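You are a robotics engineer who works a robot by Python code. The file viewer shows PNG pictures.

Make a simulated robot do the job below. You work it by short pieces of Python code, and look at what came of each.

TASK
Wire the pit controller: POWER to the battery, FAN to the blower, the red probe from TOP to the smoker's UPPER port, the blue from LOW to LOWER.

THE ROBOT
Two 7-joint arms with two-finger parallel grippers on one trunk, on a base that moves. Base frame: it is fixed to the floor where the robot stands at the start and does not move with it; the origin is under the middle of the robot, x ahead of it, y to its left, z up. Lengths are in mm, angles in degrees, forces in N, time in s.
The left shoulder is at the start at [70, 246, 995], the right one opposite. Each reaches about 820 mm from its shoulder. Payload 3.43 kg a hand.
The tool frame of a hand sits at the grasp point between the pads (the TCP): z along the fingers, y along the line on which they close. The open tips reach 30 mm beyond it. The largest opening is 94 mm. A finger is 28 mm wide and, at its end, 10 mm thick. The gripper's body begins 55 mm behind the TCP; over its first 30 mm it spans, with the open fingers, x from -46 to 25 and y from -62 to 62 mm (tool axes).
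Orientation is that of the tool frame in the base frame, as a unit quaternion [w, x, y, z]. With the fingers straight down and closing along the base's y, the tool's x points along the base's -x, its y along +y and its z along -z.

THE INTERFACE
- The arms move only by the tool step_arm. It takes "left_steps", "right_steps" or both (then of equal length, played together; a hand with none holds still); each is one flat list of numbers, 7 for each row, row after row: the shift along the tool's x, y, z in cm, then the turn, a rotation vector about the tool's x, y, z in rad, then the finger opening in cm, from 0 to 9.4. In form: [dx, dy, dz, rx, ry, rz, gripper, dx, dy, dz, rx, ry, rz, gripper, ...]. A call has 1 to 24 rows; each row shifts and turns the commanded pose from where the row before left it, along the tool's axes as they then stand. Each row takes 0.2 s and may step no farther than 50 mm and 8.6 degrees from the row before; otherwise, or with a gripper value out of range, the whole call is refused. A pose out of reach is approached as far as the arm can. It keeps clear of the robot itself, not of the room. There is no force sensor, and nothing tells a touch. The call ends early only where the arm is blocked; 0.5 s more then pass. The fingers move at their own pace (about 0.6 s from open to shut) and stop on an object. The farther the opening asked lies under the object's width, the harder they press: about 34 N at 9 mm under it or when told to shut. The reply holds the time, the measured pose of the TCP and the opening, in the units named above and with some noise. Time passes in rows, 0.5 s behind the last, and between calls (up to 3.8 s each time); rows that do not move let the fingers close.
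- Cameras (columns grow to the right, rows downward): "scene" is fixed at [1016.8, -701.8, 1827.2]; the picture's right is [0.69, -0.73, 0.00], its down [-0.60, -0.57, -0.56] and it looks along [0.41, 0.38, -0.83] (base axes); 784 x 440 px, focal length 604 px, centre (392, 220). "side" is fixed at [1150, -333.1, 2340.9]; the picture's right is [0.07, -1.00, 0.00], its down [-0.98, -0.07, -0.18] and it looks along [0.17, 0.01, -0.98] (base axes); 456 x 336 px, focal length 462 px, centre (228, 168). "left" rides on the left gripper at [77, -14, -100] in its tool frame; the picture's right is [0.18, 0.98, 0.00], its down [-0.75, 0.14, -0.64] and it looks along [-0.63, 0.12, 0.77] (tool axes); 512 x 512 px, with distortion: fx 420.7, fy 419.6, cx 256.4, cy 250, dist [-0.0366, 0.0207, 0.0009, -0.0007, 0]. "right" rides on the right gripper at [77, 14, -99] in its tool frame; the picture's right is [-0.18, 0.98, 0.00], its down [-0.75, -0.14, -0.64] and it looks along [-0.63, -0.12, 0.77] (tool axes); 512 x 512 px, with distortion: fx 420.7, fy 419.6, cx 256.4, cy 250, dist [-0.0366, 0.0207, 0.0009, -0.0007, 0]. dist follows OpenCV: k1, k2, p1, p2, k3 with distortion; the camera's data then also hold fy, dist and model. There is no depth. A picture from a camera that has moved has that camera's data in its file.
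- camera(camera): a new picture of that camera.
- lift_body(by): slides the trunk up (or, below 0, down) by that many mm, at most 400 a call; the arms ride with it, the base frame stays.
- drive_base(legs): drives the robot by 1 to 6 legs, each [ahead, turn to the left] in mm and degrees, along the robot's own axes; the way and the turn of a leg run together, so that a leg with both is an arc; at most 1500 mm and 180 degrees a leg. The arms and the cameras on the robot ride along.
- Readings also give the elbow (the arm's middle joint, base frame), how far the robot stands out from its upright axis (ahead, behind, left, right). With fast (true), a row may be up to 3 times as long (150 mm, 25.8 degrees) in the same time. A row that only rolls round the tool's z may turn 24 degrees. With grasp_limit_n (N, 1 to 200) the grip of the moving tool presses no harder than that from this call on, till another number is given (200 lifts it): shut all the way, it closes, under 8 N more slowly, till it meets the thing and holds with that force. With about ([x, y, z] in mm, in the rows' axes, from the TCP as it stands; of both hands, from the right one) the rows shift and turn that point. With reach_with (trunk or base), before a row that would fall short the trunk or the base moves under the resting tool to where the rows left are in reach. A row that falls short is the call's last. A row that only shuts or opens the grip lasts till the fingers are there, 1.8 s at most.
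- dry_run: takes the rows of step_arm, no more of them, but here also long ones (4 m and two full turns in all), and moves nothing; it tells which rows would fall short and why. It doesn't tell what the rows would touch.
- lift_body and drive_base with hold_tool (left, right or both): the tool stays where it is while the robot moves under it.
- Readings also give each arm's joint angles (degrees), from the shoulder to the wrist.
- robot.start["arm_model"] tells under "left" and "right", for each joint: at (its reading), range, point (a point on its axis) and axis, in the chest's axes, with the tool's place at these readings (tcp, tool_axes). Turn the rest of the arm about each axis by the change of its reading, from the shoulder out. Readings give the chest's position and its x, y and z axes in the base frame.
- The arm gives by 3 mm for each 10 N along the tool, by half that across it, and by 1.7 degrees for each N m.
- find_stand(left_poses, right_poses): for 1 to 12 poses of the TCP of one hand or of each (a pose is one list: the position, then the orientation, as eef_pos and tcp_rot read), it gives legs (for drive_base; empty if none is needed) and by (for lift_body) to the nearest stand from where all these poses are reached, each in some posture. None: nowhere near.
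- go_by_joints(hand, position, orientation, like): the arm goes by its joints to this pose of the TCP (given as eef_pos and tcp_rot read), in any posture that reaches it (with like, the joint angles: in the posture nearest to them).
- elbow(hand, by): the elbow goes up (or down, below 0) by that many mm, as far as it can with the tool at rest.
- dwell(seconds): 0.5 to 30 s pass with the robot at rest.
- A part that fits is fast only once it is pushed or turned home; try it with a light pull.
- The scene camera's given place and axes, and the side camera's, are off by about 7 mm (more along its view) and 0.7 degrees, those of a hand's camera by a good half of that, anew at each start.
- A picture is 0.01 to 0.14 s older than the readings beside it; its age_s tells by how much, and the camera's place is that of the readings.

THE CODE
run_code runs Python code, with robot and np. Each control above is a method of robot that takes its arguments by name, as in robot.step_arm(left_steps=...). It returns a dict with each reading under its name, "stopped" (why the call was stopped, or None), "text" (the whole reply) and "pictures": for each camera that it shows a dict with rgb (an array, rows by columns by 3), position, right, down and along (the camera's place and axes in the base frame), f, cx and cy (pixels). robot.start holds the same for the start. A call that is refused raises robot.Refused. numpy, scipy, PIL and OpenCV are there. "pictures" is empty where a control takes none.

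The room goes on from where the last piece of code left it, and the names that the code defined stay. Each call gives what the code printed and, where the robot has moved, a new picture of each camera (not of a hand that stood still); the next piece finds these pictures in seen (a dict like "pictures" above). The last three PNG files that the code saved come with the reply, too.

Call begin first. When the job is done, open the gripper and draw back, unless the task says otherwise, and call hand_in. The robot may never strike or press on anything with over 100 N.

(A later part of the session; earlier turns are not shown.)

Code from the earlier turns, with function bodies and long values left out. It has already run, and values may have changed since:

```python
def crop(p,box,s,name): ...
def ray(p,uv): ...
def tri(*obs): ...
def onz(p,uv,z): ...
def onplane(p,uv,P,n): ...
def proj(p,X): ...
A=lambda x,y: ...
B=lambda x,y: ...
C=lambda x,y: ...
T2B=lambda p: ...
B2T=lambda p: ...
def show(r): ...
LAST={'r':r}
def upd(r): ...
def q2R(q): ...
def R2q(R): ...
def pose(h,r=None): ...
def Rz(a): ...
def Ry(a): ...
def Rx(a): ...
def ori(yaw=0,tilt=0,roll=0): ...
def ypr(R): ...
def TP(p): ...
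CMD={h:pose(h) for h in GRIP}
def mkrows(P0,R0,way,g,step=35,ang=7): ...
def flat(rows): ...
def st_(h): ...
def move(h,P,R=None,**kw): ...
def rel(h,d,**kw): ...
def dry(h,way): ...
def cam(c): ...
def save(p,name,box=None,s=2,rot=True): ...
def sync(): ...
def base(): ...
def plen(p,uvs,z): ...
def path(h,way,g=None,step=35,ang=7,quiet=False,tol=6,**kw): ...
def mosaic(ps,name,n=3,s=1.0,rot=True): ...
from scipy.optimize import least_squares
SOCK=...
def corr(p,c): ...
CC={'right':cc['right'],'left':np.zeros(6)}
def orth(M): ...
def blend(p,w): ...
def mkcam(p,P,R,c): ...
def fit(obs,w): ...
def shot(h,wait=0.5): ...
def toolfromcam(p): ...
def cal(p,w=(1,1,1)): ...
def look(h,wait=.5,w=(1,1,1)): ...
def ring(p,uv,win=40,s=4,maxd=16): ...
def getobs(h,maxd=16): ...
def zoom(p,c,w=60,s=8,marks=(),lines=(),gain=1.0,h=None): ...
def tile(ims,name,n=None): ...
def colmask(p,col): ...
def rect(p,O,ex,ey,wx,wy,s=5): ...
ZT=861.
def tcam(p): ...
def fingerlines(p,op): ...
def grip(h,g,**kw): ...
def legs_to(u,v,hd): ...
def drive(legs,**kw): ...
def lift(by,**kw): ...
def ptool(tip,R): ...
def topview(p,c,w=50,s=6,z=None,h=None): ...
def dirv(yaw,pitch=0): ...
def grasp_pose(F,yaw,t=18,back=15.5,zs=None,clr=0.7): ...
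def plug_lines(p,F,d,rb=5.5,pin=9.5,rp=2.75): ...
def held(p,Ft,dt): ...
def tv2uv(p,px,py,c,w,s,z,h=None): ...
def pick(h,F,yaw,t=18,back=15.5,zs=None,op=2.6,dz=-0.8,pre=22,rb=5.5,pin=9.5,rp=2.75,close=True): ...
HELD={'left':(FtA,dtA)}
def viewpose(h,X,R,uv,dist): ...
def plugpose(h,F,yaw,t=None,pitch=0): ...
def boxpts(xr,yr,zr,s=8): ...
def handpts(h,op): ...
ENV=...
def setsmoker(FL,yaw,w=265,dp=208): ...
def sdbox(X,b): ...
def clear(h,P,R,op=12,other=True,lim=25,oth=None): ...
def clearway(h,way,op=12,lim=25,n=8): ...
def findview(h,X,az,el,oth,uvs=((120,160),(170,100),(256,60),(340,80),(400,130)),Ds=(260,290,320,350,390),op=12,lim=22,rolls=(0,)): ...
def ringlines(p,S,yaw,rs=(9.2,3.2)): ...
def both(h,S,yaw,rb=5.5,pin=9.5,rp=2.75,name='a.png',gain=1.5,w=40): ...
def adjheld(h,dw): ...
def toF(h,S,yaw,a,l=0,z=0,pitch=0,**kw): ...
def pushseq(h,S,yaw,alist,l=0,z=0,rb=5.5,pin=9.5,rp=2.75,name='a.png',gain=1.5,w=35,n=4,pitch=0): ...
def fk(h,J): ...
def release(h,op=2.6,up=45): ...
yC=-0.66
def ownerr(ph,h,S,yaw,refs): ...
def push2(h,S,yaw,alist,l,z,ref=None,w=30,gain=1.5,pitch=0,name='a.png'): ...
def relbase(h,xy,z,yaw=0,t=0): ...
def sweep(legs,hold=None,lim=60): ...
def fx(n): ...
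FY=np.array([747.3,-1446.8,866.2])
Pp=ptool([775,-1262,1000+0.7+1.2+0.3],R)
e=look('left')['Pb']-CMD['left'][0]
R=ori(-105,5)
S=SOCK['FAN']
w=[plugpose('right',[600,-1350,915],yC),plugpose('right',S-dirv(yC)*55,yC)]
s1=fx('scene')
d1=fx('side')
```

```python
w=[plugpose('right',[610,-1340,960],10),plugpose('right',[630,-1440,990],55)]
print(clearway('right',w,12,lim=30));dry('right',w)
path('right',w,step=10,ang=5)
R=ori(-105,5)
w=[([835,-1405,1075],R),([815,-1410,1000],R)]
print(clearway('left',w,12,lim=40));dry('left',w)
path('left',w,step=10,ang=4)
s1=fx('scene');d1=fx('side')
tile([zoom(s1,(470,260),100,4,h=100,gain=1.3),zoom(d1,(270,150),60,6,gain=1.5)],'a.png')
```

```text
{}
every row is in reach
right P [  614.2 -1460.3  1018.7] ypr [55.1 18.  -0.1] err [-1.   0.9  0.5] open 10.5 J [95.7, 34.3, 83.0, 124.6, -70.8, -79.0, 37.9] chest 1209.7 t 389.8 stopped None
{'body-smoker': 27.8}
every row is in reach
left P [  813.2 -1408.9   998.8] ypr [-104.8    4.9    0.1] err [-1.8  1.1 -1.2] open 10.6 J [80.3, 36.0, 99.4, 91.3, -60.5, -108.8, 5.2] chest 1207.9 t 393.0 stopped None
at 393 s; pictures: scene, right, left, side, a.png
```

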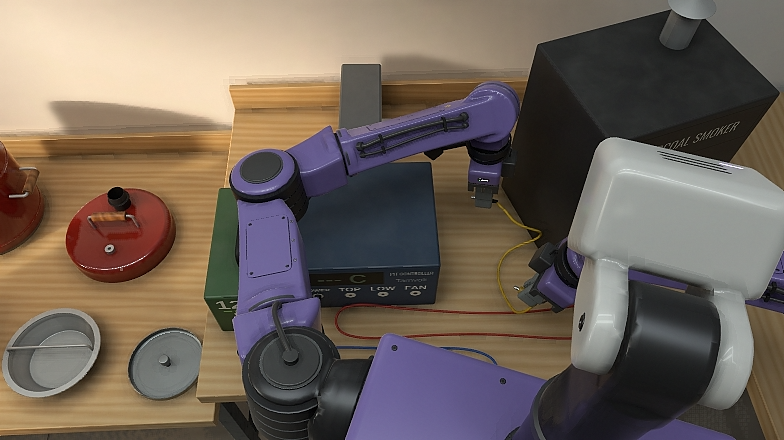

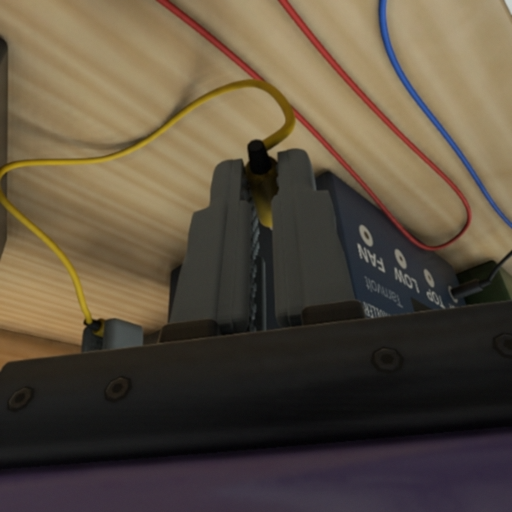

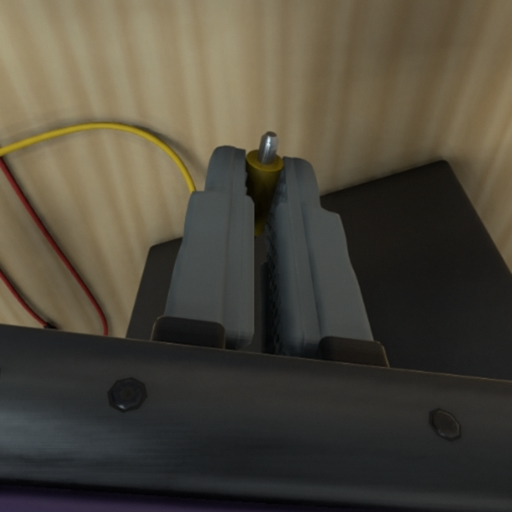

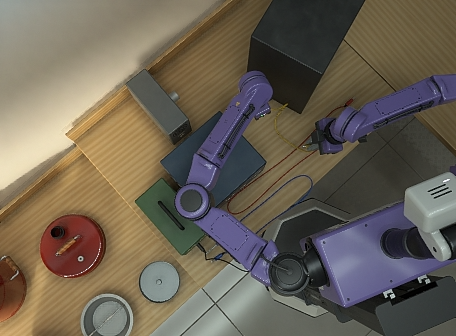

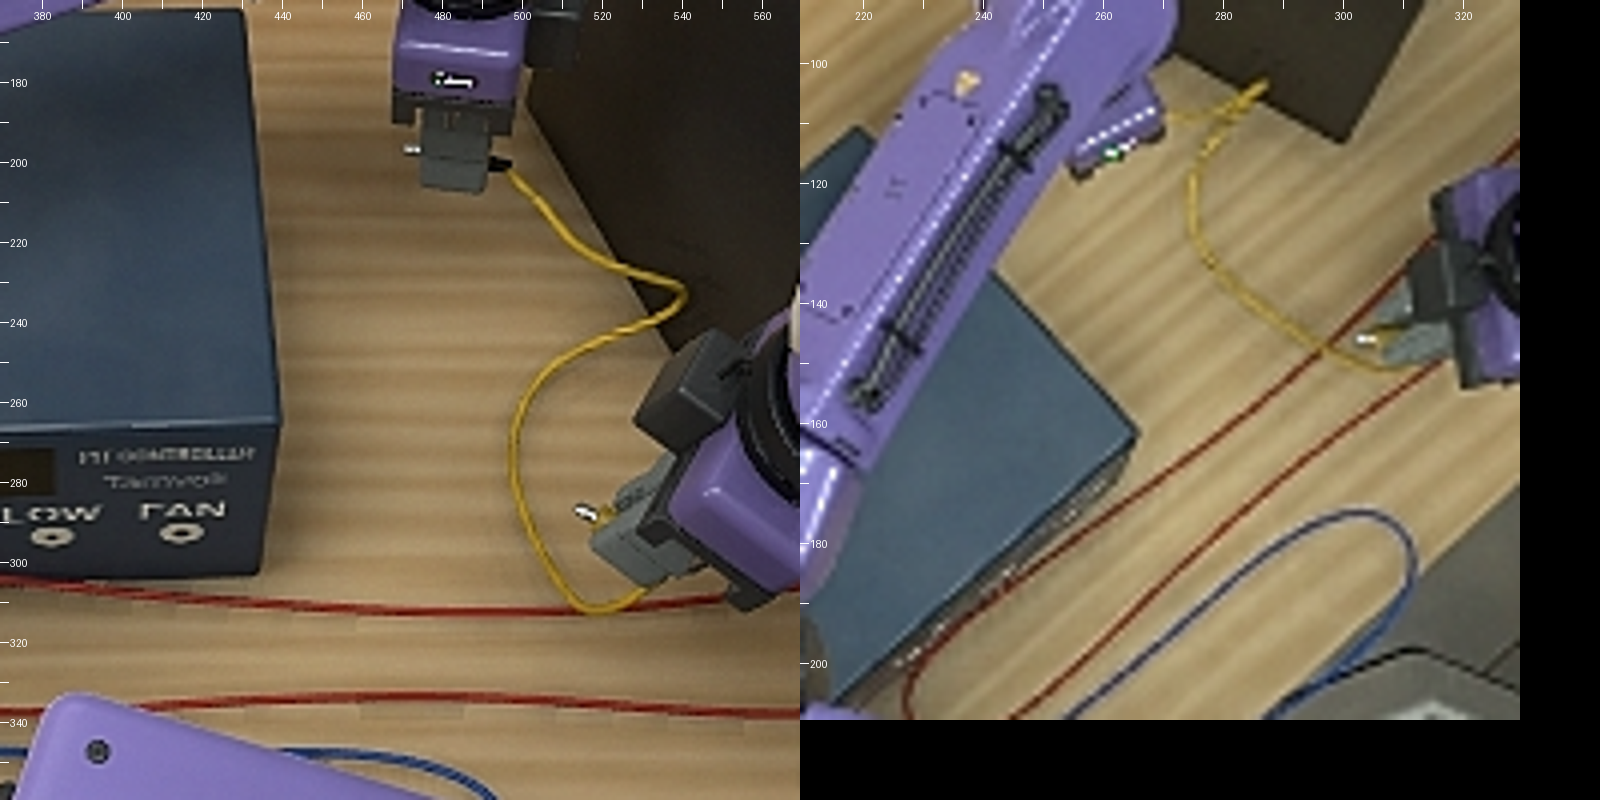

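```python
w=[plugpose('right',[620,-1290,985],40),plugpose('right',[620,-1270,960],yC),plugpose('right',S-dirv(yC)*45,yC)]
print(clearway('right',w,12,lim=30));dry('right',w)
path('right',w,step=10,ang=5)
ph=look('right');ownerr(ph,'right',S,yC,['LOW'])
s1=fx('scene');d1=fx('side')
tile([zoom(s1,(470,260),100,4,h=100,gain=1.3),zoom(d1,(270,150),60,6,gain=1.5)],'a.png')
```

```text
{}
every row is in reach
right P [  596.4 -1280.9   939.2] ypr [-0.4 18.1 -0.2] err [-2.2  1.5  1.3] open 10.5 J [104.0, -16.1, 69.1, 103.2, -79.2, -78.1, 125.4] chest 1212.1 t 400.0 stopped None
LOW ring offset [ 0.  -0.3  0.3] -> F-S [-46.6   1.9   0.2]
at 400 s; pictures: scene, right, side, a.png
```

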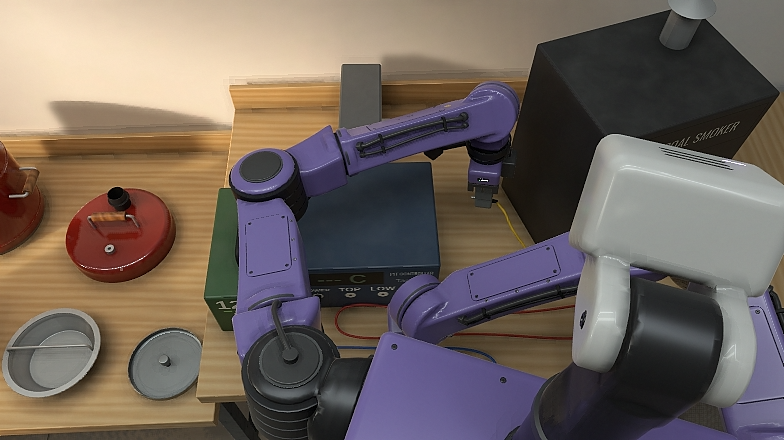

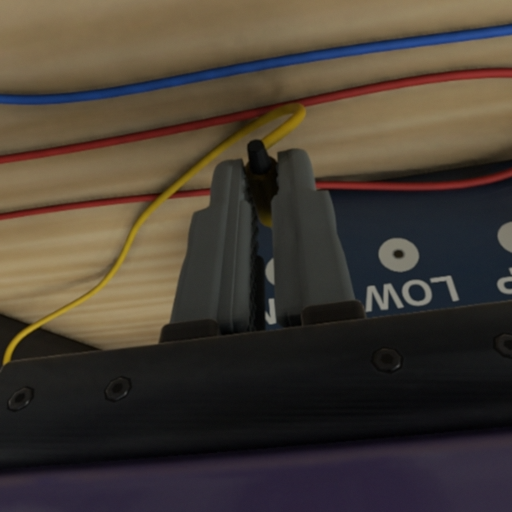

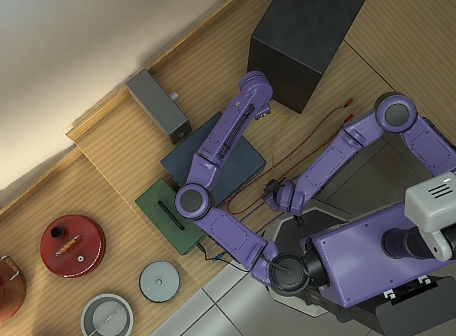

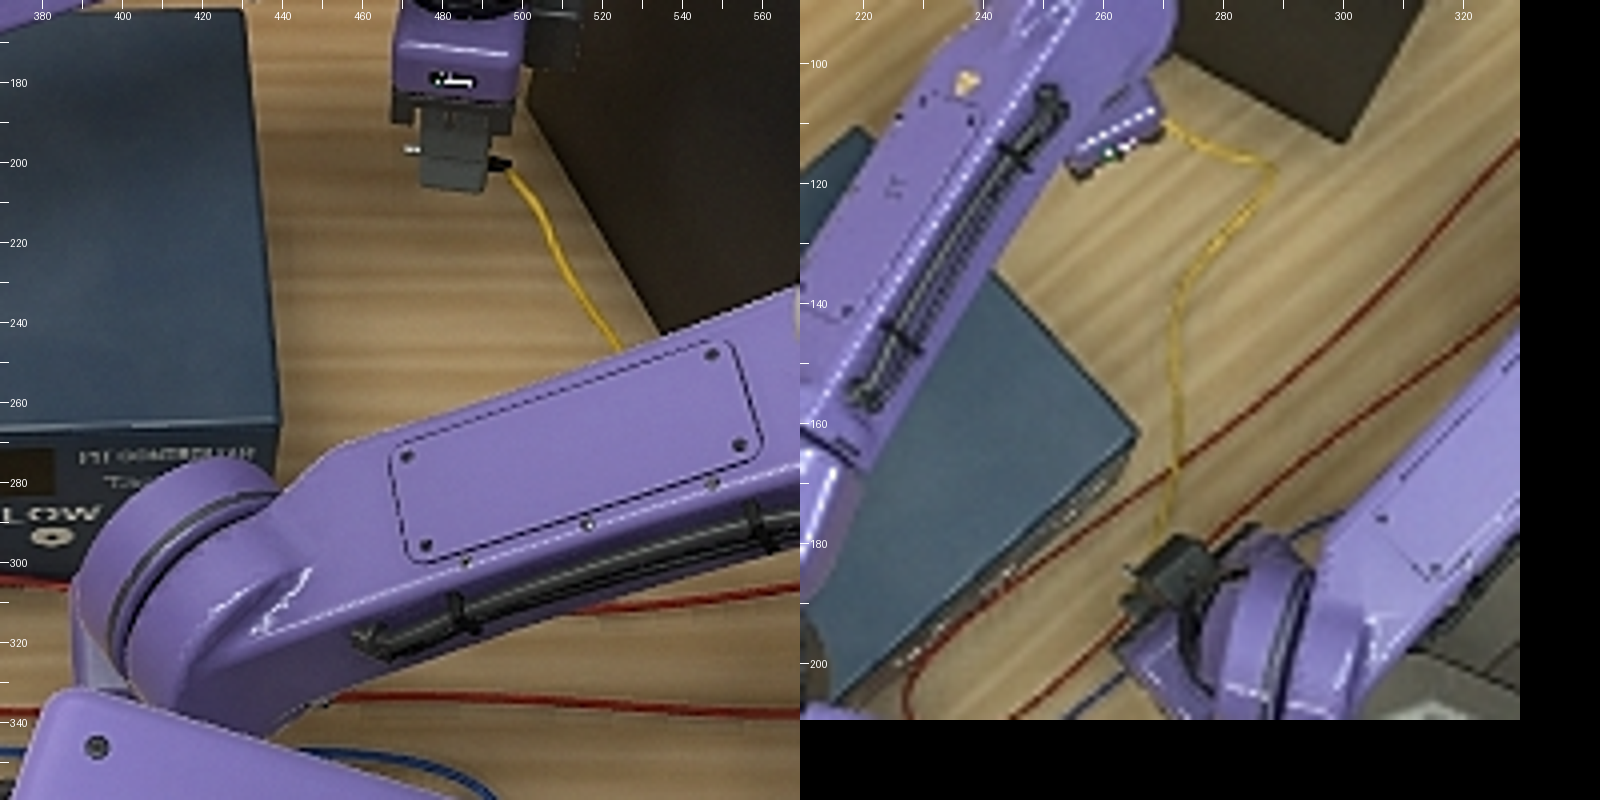

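```python
def align(h,S,yaw,a,refs,l=0,z=0,tz=-0.6,tl=0,n=4):
    for i in range(n):
        toF(h,S,yaw,a,l,z,quiet=True,step=6)
        ph=look(h);es=ownerr(ph,h,S,yaw,refs);e=np.mean(es,axis=0)
        if abs(e[1]-tl)<0.25 and abs(e[2]-tz)<0.25: break
        l-=e[1]-tl;z-=e[2]-tz
    print('l,z',l,z);return l,z,ph
l,z,ph=align('right',S,yC,-13,['LOW'],-1.9,-0.6)
def push3(h,S,yaw,alist,l,z,ref=None,pitch=0):
    for a in alist:
        toF(h,S,yaw,a,l,z,pitch=pitch,step=1.5,quiet=True)
        ph=look(h);e=1.5*(ph['Pb']-CMD[h][0]);lag=Rz(yaw).T@e;s=''
        if ref:
            b=ring(ph,proj(ph,SOCK[ref]),win=45,maxd=14)
            if b:
                # depth by the ring, taking the plug to be on the socket's axis
                def f(x):
                    R=ph['Rb'];P=S+dirv(yaw)*x[0]+dirv(yaw+90)*x[1]-R@HELD[h][0]
                    return proj(mkcam(ph,P,R,CC[h]),SOCK[ref])-b[0]
                s='ref px %s vis depth,lat %s'%(b[0],least_squares(f,[0,0]).x)
        print('cmd',a,'lag',lag,'depth',round(a+lag[0],1),'ypr',ypr(ph['Rb']),s)
    return ph
ph=push3('right',S,yC,[-10,-7,-4,-1.5],l,z,'LOW')
```

```text
LOW ring offset [ 0.  -0.7  0.6] -> F-S [-14.3   0.6  -1.4]
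LOW ring offset [ 0.  -0.6  0.9] -> F-S [-15.   -0.6   0. ]
LOW ring offset [ 0.  -0.4  0.7] -> F-S [-15.   -0.5  -0. ]
LOW ring offset [ 0.  -0.7  0.2] -> F-S [-14.6   0.6  -1.4]
l,z -2.00822851209775 -0.264848968598585
cmd -10 lag [-2.8  1.3  0.1] depth -12.8 ypr [-0.5 18.1 -0.1] ref px [413.  211.6] vis depth,lat [-12.9  -0.7]
cmd -7 lag [-3.3  1.4 -0.2] depth -10.3 ypr [-0.5 18.  -0.1] ref px [413.  208.2] vis depth,lat [-10.5  -0.4]
cmd -4 lag [-3.7  2.1  0.4] depth -7.7 ypr [-0.6 18.  -0. ] ref px [413.5 205.5] vis depth,lat [-8.8 -0.4]
cmd -1.5 lag [-5.3  2.4  0.3] depth -6.8 ypr [-0.6 17.9 -0. ] ref px [414.  202.9] vis depth,lat [-7.2 -0.4]
at 410 s; pictures: scene, right, side
```

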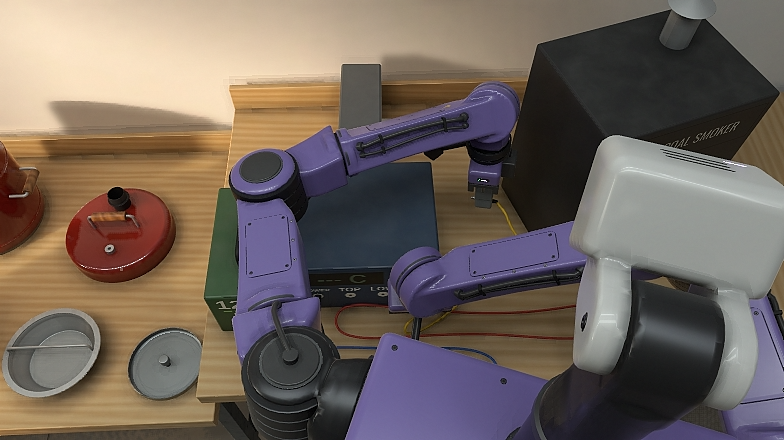

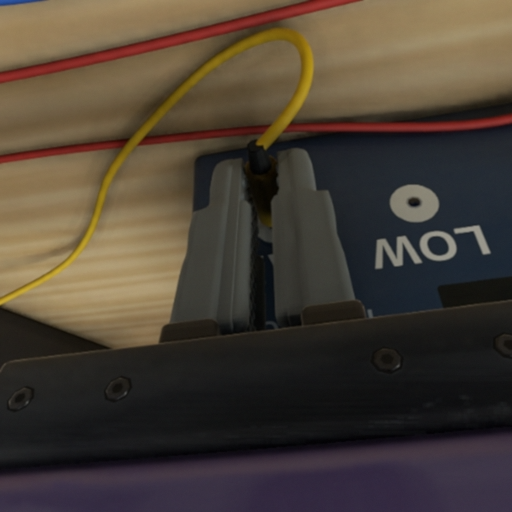

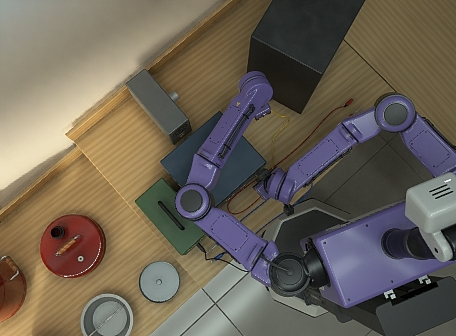

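```python
ph=push3('right',S,yC,[1,3,4.5,6,7.3],l,z,'LOW')
```

```text
cmd 1 lag [-6.3  1.5 -0. ] depth -5.3 ypr [-0.5 17.7 -0. ] ref px [414.2 201.7] vis depth,lat [-6.2 -0.4]
cmd 3 lag [-6.8  2.5 -0.1] depth -3.8 ypr [-0.5 17.7 -0.1] ref px [414.4 200.6] vis depth,lat [-5.5 -0.4]
cmd 4.5 lag [-8.1  2.2  0.1] depth -3.6 ypr [-0.5 17.5 -0.1] ref px [414.6 199.7] vis depth,lat [-4.9 -0.3]
cmd 6 lag [-5.7  1.8  0.7] depth 0.3 ypr [-0.6 17.7 -0.1] ref px [415.7 194. ] vis depth,lat [-1.5 -0.3]
cmd 7.3 lag [-6.4  1.9  0.7] depth 0.9 ypr [-0.6 17.7 -0.1] ref px [415.9 193. ] vis depth,lat [-0.9 -0.3]
at 416 s; pictures: scene, right, side
```

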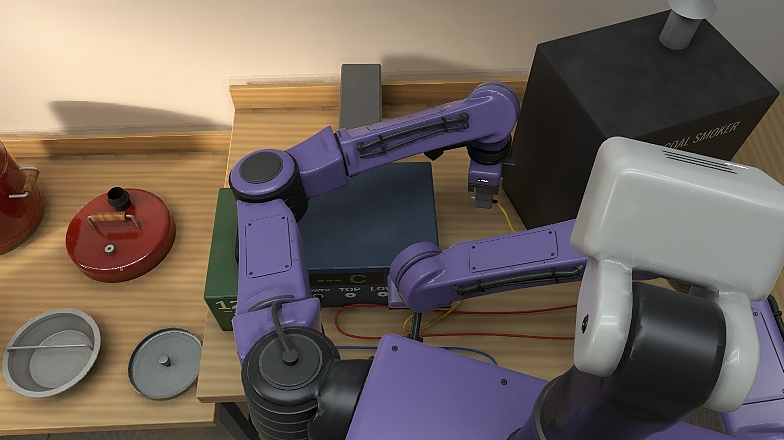

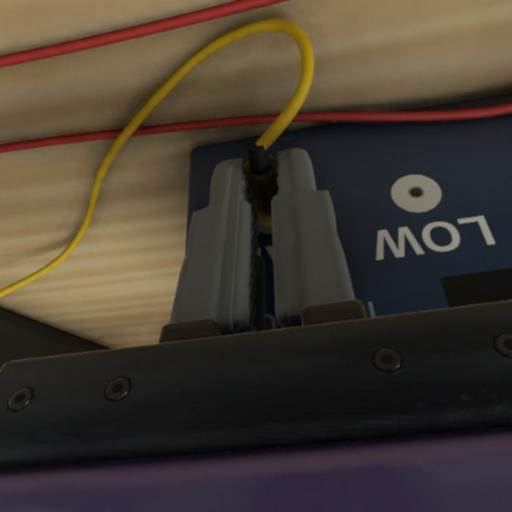

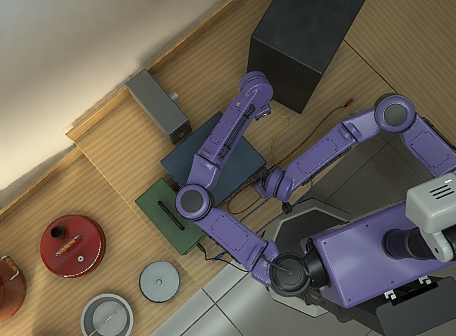

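```python
ph=push3('right',S,yC,[8.6,9.8,3,1,3],l,z,'LOW')
```

```text
cmd 8.6 lag [-7.1  2.1  0.4] depth 1.5 ypr [-0.5 17.6 -0.1] ref px [415.9 193. ] vis depth,lat [-0.8 -0.3]
cmd 9.8 lag [-8.8  2.5  0.3] depth 1.0 ypr [-0.5 17.5 -0.1] ref px [415.9 193. ] vis depth,lat [-0.8 -0.3]
cmd 3 lag [-2.8  2.5  0.4] depth 0.2 ypr [-0.6 17.9 -0. ] ref px [415.9 192.9] vis depth,lat [-0.9 -0.3]
cmd 1 lag [-0.8  2.   0. ] depth 0.2 ypr [-0.4 18.2  0. ] ref px [415.9 193.1] vis depth,lat [-0.9 -0.4]
cmd 3 lag [-2.9  2.3 -0.1] depth 0.1 ypr [-0.5 18.  -0.1] ref px [415.9 193.1] vis depth,lat [-0.9 -0.3]
at 421 s; pictures: scene, side
```

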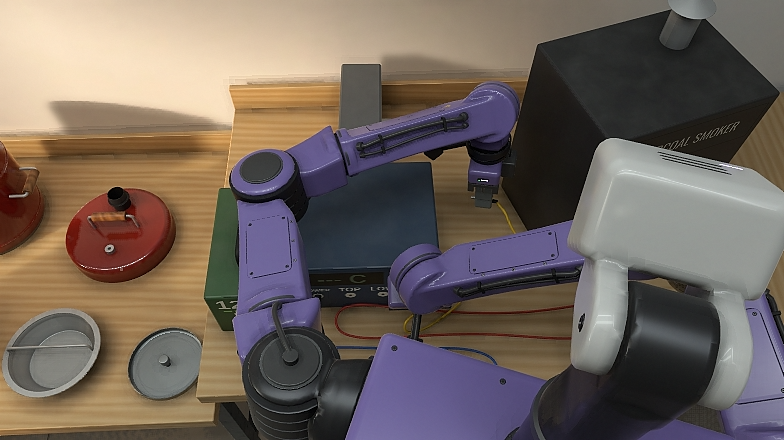

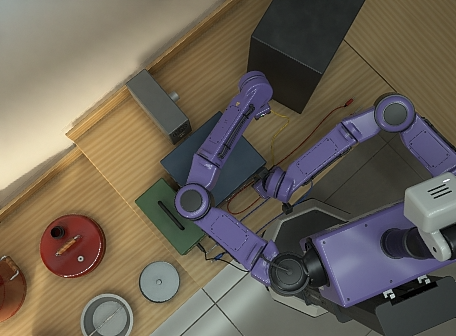

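```python
release('right',up=45)
pr_=look('right')
w=[([600,-1330,1050],ori(10,15)),([560,-1520,1100],ori(10,15))]
print(clearway('right',w,26,lim=30));path('right',w,step=20)
tile([zoom(pr_,(256,150),90,4.5,gain=1.5,lines=plug_lines(pr_,S,dirv(yC))[:2])],'a.png')
ENV['plugFAN']=([648,-1283,910],[22,6,6],0)
```

```text
right opening 25.5 None
{'finger-ctl': 17.4}
right P [  558.5 -1519.1  1099.8] ypr [ 9.9 14.9  0.3] err [-1.5  0.9 -0.2] open 25.5 J [116.5, 45.3, 82.7, 138.3, -54.9, -91.5, 89.8] chest 1208.9 t 427.8 stopped None
at 428 s; pictures: scene, right, side, a.png
```

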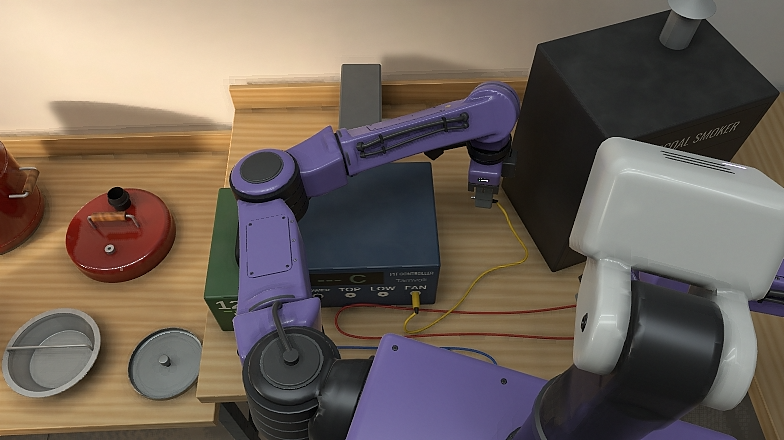

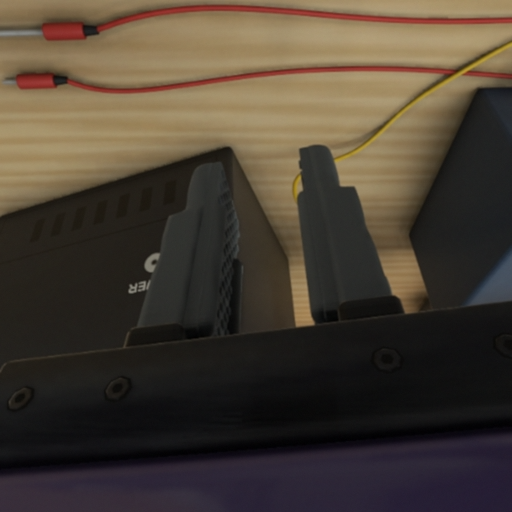

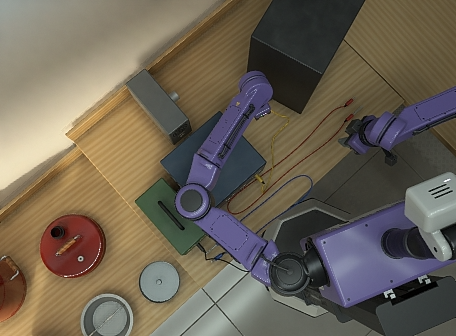

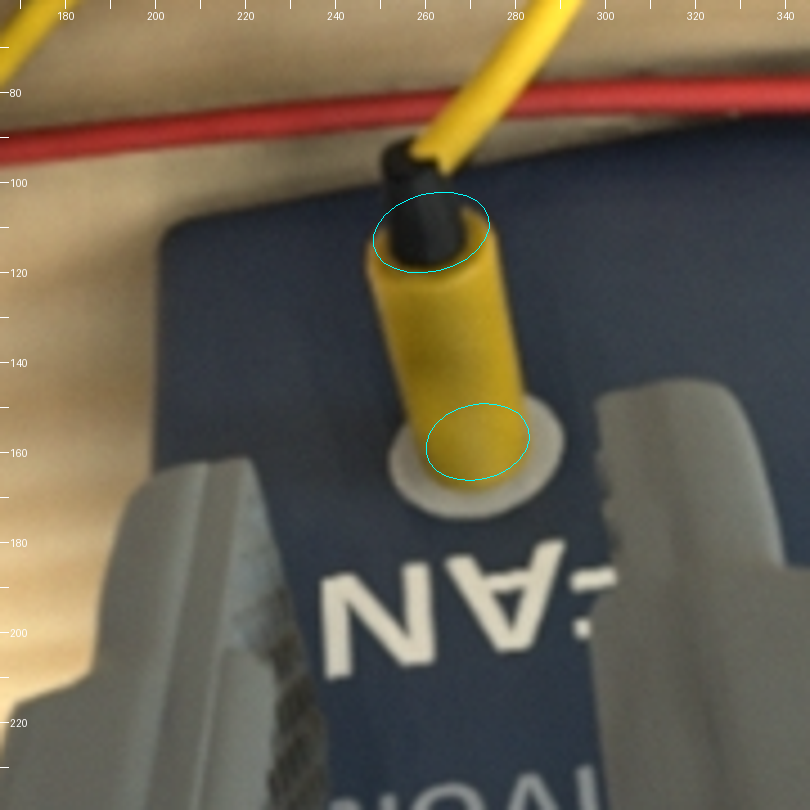

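```python
R=ori(-170,5)
Pp=ptool([775,-1410,ZT+0.7+1.2+0.2],R)
w=[([800,-1405,1060],ori(-140,5)),([785,-1408,1040],R),(Pp+[0,0,12],R)]
print(clearway('left',w,26,lim=40));dry('left',w+[(Pp,R)])
path('left',w,step=10,ang=4)
e=look('left')['Pb']-CMD['left'][0];print(e,B2T(LAST['r']['left_elbow']))
```

```text
{'body-smoker': 27.8, 'wrist-smoker': 38.4, 'body-ctl': 21.4, 'cam-ctl': 29.0, 'finger-table': 12.9}
every row is in reach
left P [  776.1 -1407.9   903.1] ypr [-169.5    4.6    0. ] err [-1.4  1.7 -1.9] open 10.6 J [60.9, 32.1, 108.3, 91.4, -72.5, -113.1, -57.0] chest 1210.0 t 435.1 stopped None
[-1.   0.9 -1.6] [  679.3 -1086.1  1092.8]
at 436 s; pictures: scene, left, side
```

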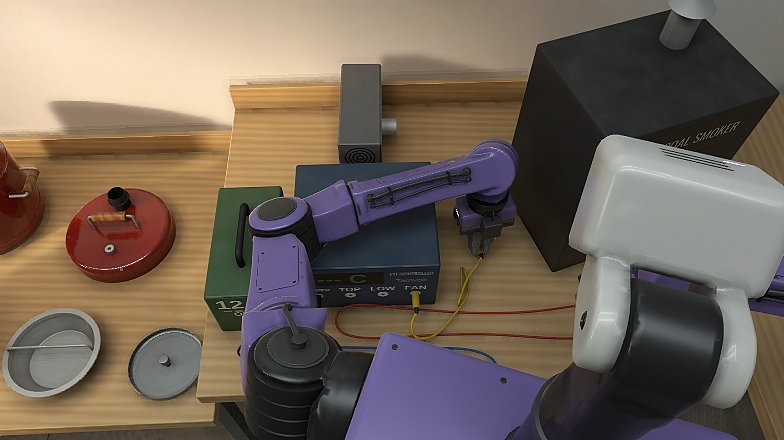

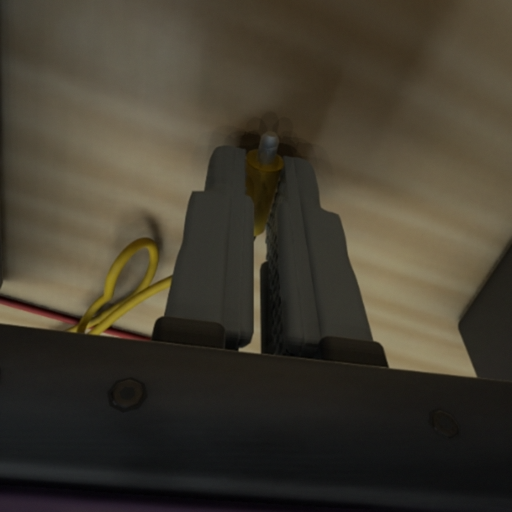

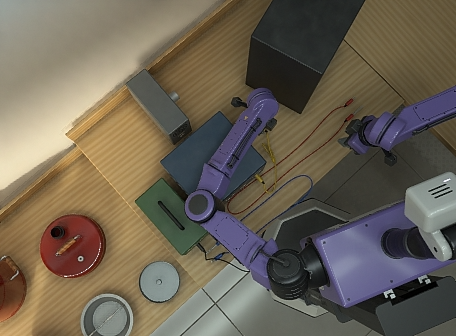

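```python
r=upd(robot.elbow(hand='left',by=50));print(B2T(r['left_elbow']),r['stopped']);st_('left')
CMD['left']=pose('left')
move('left',Pp+[0,0,1.0],R,step=5)
grip('left',2.8)
upd(robot.dwell(seconds=1))
p=look('left')
rel('left',[0,0,70],step=10)
p2=look('left');s1=fx('scene')
tile([zoom(s1,(460,280),70,5,gain=1.3),zoom(p,(256,200),140,2.5,gain=1.5)],'a.png')
```

```text
[  698.1 -1083.6  1139.6] None
left P [  776.3 -1407.9   903.1] ypr [-169.5    4.6    0. ] err [-1.3  1.7 -1.9] open 10.6 J [73.6, 34.0, 92.2, 91.4, -68.1, -100.6, -60.6] chest 1209.2 t 436.6 stopped None
left P [  778.3 -1409.5   894.3] ypr [-170.1    5.2   -0. ] err [0.7 0.  0.3] open 10.6 J [72.9, 33.1, 92.0, 89.7, -68.4, -99.8, -62.3] chest 1209.2 t 437.4 stopped None
left opening 27.4 None
left P [  777.7 -1410.4   963.9] ypr [-170.2    5.    -0.1] err [ 0.1 -0.8 -0.1] open 27.4 J [81.7, 34.9, 92.1, 93.6, -58.0, -106.6, -57.2] chest 1206.1 t 441.5 stopped None
at 442 s; pictures: scene, left, side, a.png
```

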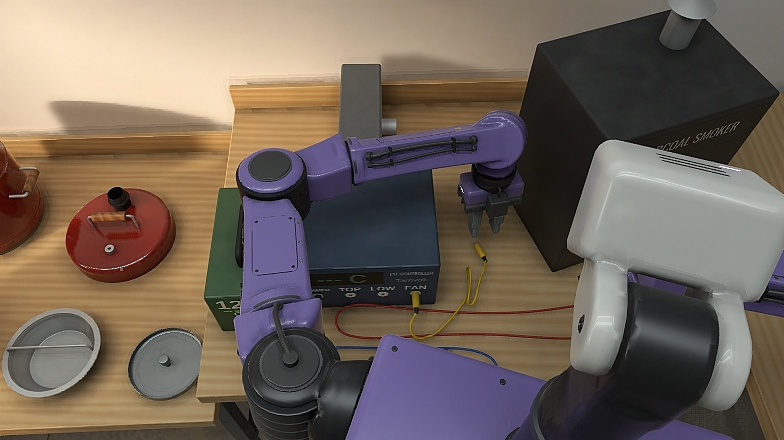

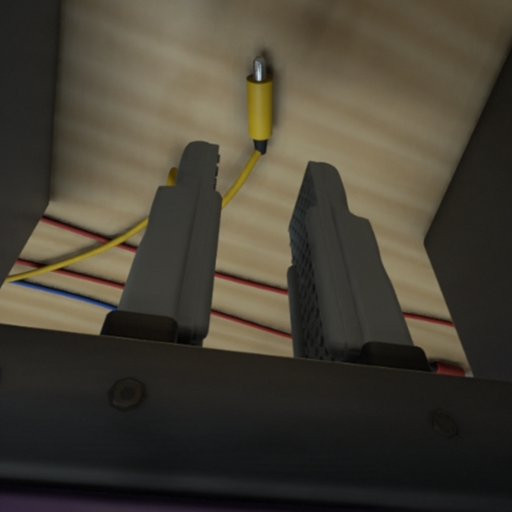

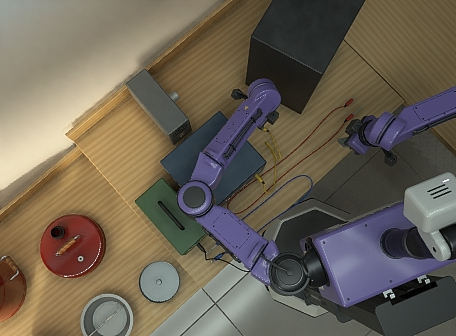

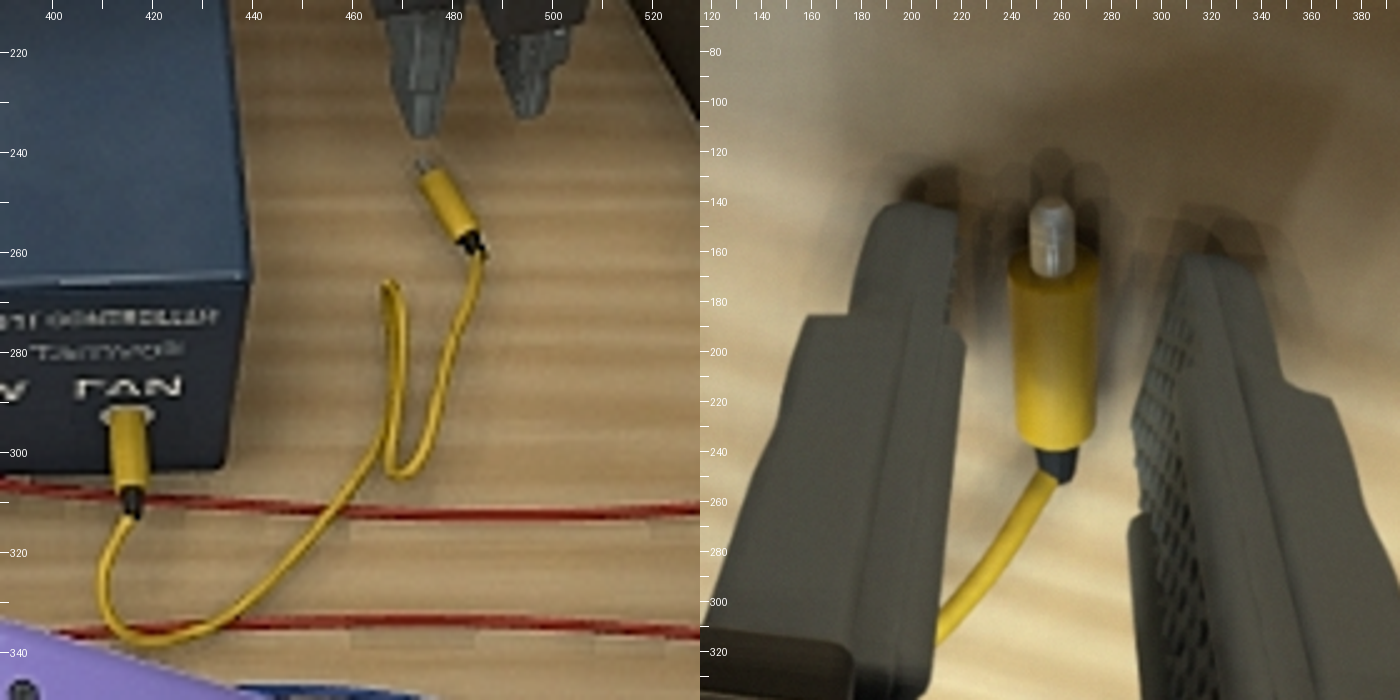

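```python
w=[([785,-1400,1120],ori(-150,5)),([830,-1290,1150],ori(-80,8)),([890,-1195,1140],ori(-2,12))]
print(clearway('left',w,26,lim=40));dry('left',w)
path('left',w,step=25)
R=ori(25,18)
w=[([640,-1440,1060],ori(20,10)),(ptool([760,-1417,925],R),R)]
print(clearway('right',w,50,lim=40));dry('right',w)
path('right',w,g=5,step=20)
pB=look('right')
tile([topview(p,(775,-1410),45,8,z=866.2) for p in (p2,pB)],'a.png')
```

```text
{}
every row is in reach
left P [  891.2 -1196.1  1139.7] ypr [-2.  11.5 -0. ] err [ 1.2 -1.1 -0.3] open 27.4 J [123.8, 62.9, 67.0, 97.8, -49.2, -106.9, 84.8] chest 1208.8 t 449.0 stopped None
{'wrist-smoker': 31.9, 'body-ctl': 38.4, 'body-smoker': 37.1}
every row is in reach
right P [  750.6 -1419.5   953. ] ypr [25.1 18.  -0.1] err [-1.   1.5 -0.5] open 49.8 J [89.0, 10.8, 79.2, 91.3, -81.4, -76.2, 60.3] chest 1208.9 t 452.3 stopped None
at 453 s; pictures: scene, right, left, side, a.png
```

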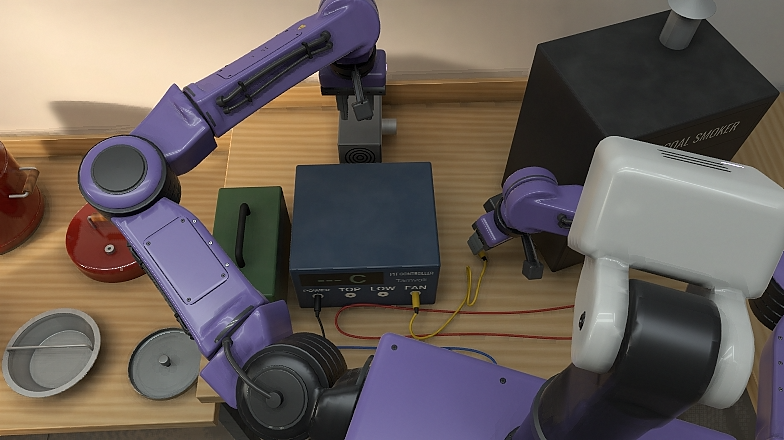

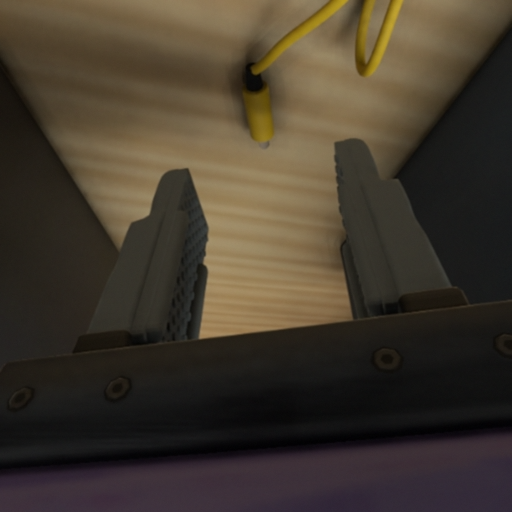

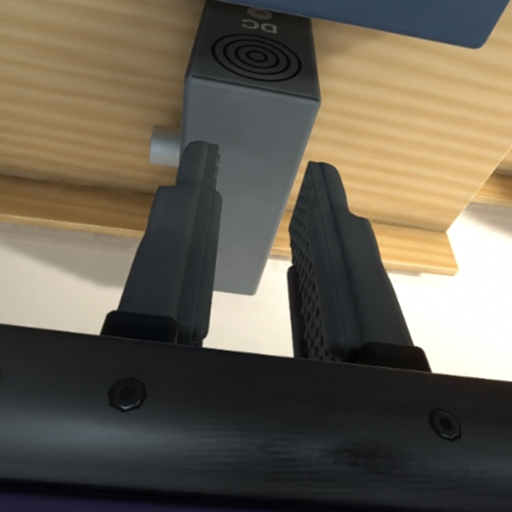

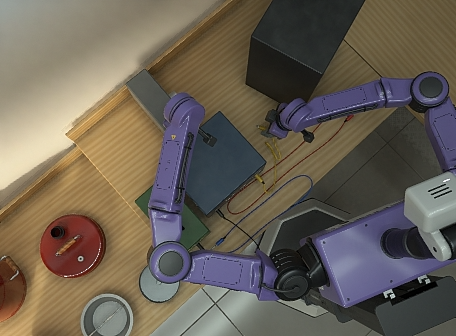

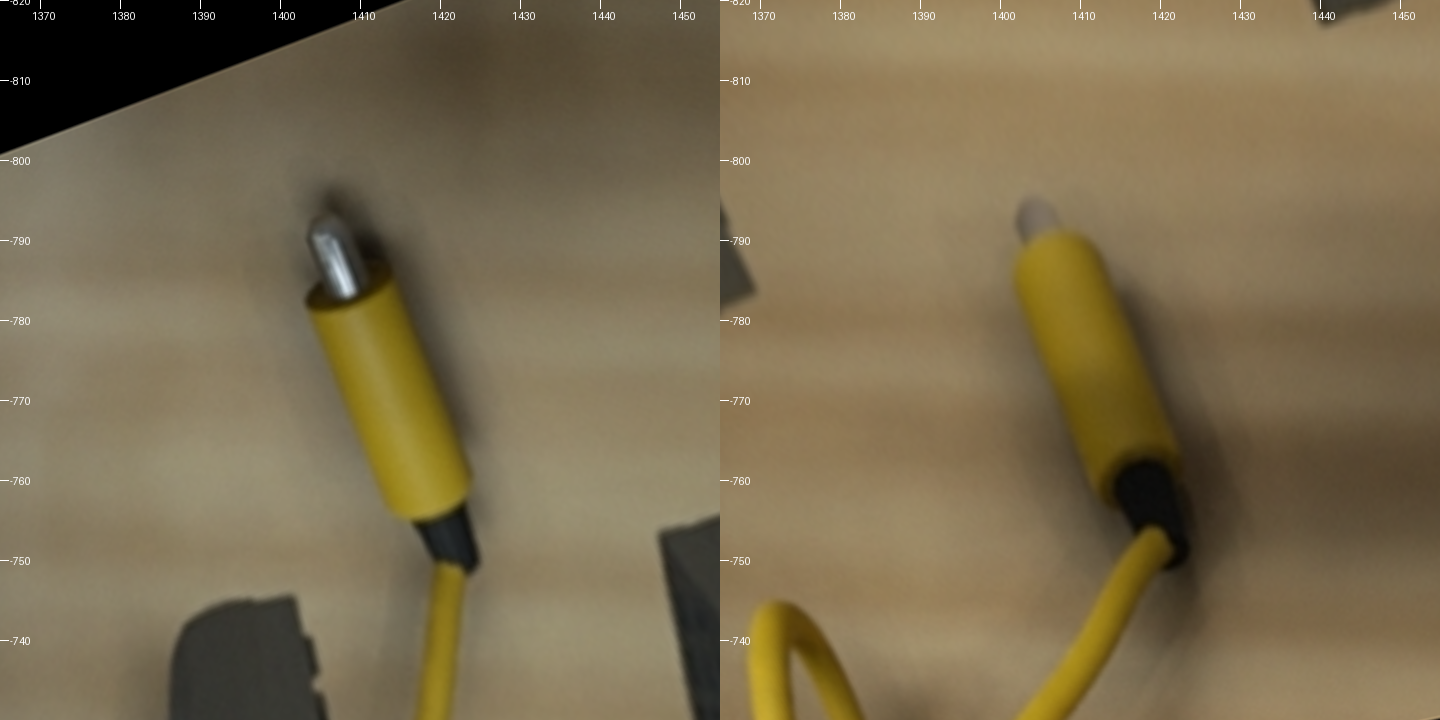

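```python
FY=np.array([786.1,-1407.7,866.7])
print(clear('right',*grasp_pose(FY,20.7),26,lim=45),B2T(LAST['r']['right_elbow']))
HELD['right']=pick('right',FY,20.7)
```

```text
{'finger-table': 0.7, 'body-ctl': 28.1, 'body-smoker': 42.3, 'wrist-smoker': 36.7} [  506.6 -1716.7  1198.3]
pre err [-2.2  0.9 -1. ]
at grasp [-0.5  0.3  0.2] [20.9 18.1 -0.1]
Ft [-15.2  -0.5  34.5]
right opening 10.1 None
right P [  762.4 -1416.5   923.7] ypr [21.  18.1 -0.2] err [-2.1  0.6 -0.7] open 10.1 J [86.7, 7.5, 77.1, 86.3, -84.4, -73.9, 63.0] chest 1208.3 t 457.8 stopped None
at 458 s; pictures: scene, right, side, a.png
```

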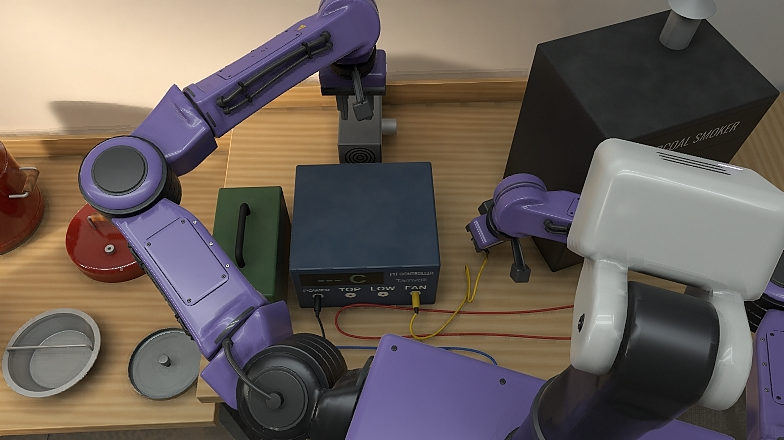

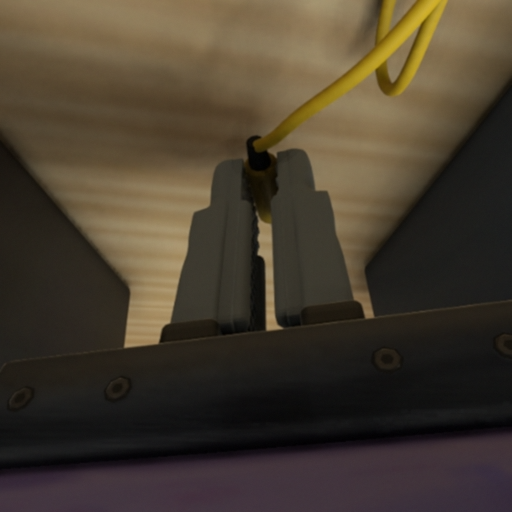

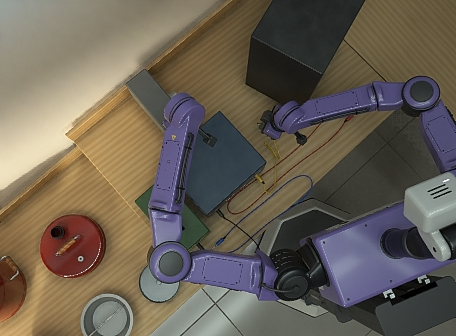

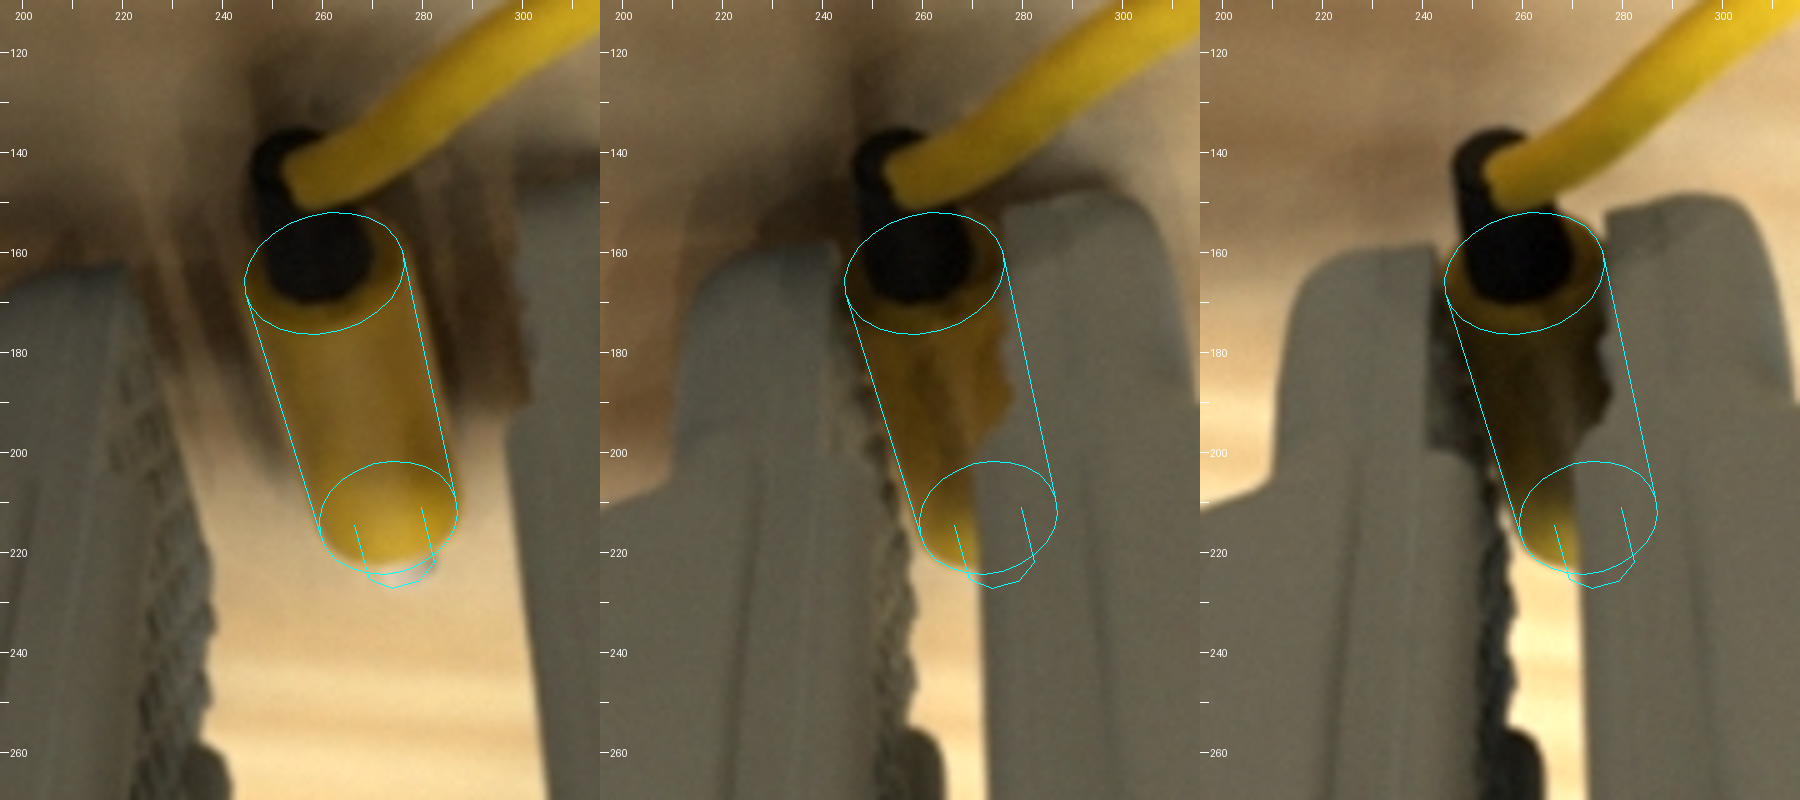

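```python
X=np.array([630,-1440,1060.]);yv=-15
Pr,Rr=plugpose('right',X,yv)
w=[([740,-1418,1010],ori(15,18)),([640,-1430,1060],ori(0,18)),(Pr,Rr)]
print(clearway('right',w,12,lim=40));dry('right',w)
path('right',w,step=12,ang=5)
opts=findview('left',X,yv-95,-15,(Pr,Rr),uvs=((256,190),(256,120),(256,70)),op=94,Ds=(200,230,260,290,320))
for o in opts: print(o);dry('left',[([800,-1230,1180],ori(-60,30)),(o[2],ori(*o[3]))])
```

```text
{'body-ctl': 29.0, 'wrist-smoker': 37.2}
every row is in reach
right P [  602.8 -1433.   1088.4] ypr [-14.9  17.8   0.2] err [-2.9  0.5  0.3] open 10.1 J [120.1, 17.7, 79.4, 123.1, -57.2, -90.9, 125.3] chest 1209.2 t 463.2 stopped None
(230, (256, 190), array([  666.8, -1342.8,  1102.8]), (np.float64(-116.2), np.float64(43.8), 0))
every row is in reach
(260, (256, 120), array([  679.3, -1317.6,  1129.3]), (np.float64(-114.6), np.float64(52.9), 0))
every row is in reach
(260, (256, 70), array([  681.8, -1317.5,  1141.8]), (np.float64(-113.5), np.float64(58.9), 0))
every row is in reach
at 463 s; pictures: scene, right, side
```

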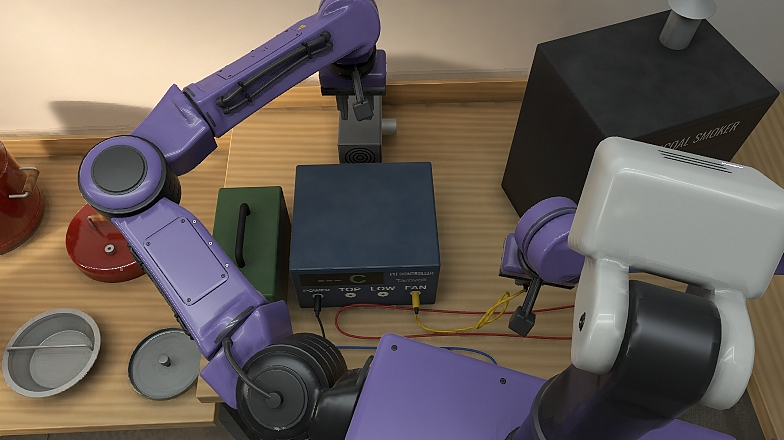

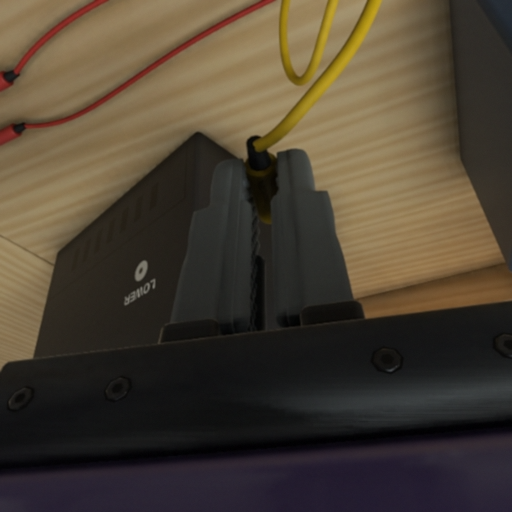

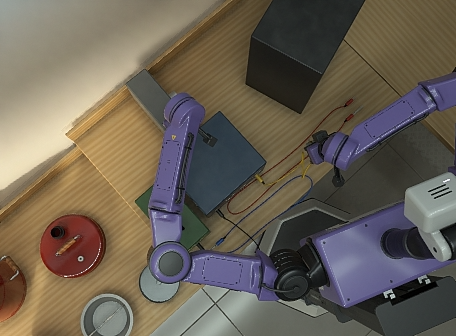

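```python
o=opts[0];w=[([800,-1230,1180],ori(-60,30)),(o[2],ori(*o[3]))]
print(clearway('left',w,94,lim=30));path('left',w,g=9.4,step=20,ang=6)
def inhand(h,rb=5.5,pin=9.5,rp=2.75,w=45,gain=1.4,ph=None,po=None):
    o='left' if h=='right' else 'right'
    ph=ph or look(h);po=po or look(o,0);F,d=held(ph,*HELD[h])
    s=np.sign((po['position']-ph['Pb'])@ph['Rb'][:,1])
    fin=[ph['Pb']+ph['Rb']@np.array(x) for x in [(-14,s*10,0),(-14,s*10,30),(14,s*10,30),(14,s*10,0)]]
    c=proj(po,F+d*(pin-28)/2)
    print('px/mm',420/np.dot(F-po['position'],po['along']))
    tile([zoom(po,c,w,400/w,gain=gain),zoom(po,c,w,400/w,lines=plug_lines(po,F,d,rb,pin,rp)+[proj(po,fin)],gain=gain)],'a.png')
    return ph,po
ph,po=inhand('right')
```

```text
{'finger-other': 47.2, 'body-other': 48.4}
left P [  668.2 -1343.2  1102.9] ypr [-116.4   43.9   -0.4] err [ 1.4 -0.4  0.1] open 93.0 J [107.3, 74.3, 77.3, 128.9, -31.8, -69.8, -31.7] chest 1211.1 t 467.8 stopped None
px/mm 1.8411203842154293
at 468 s; pictures: scene, left, side, a.png
```

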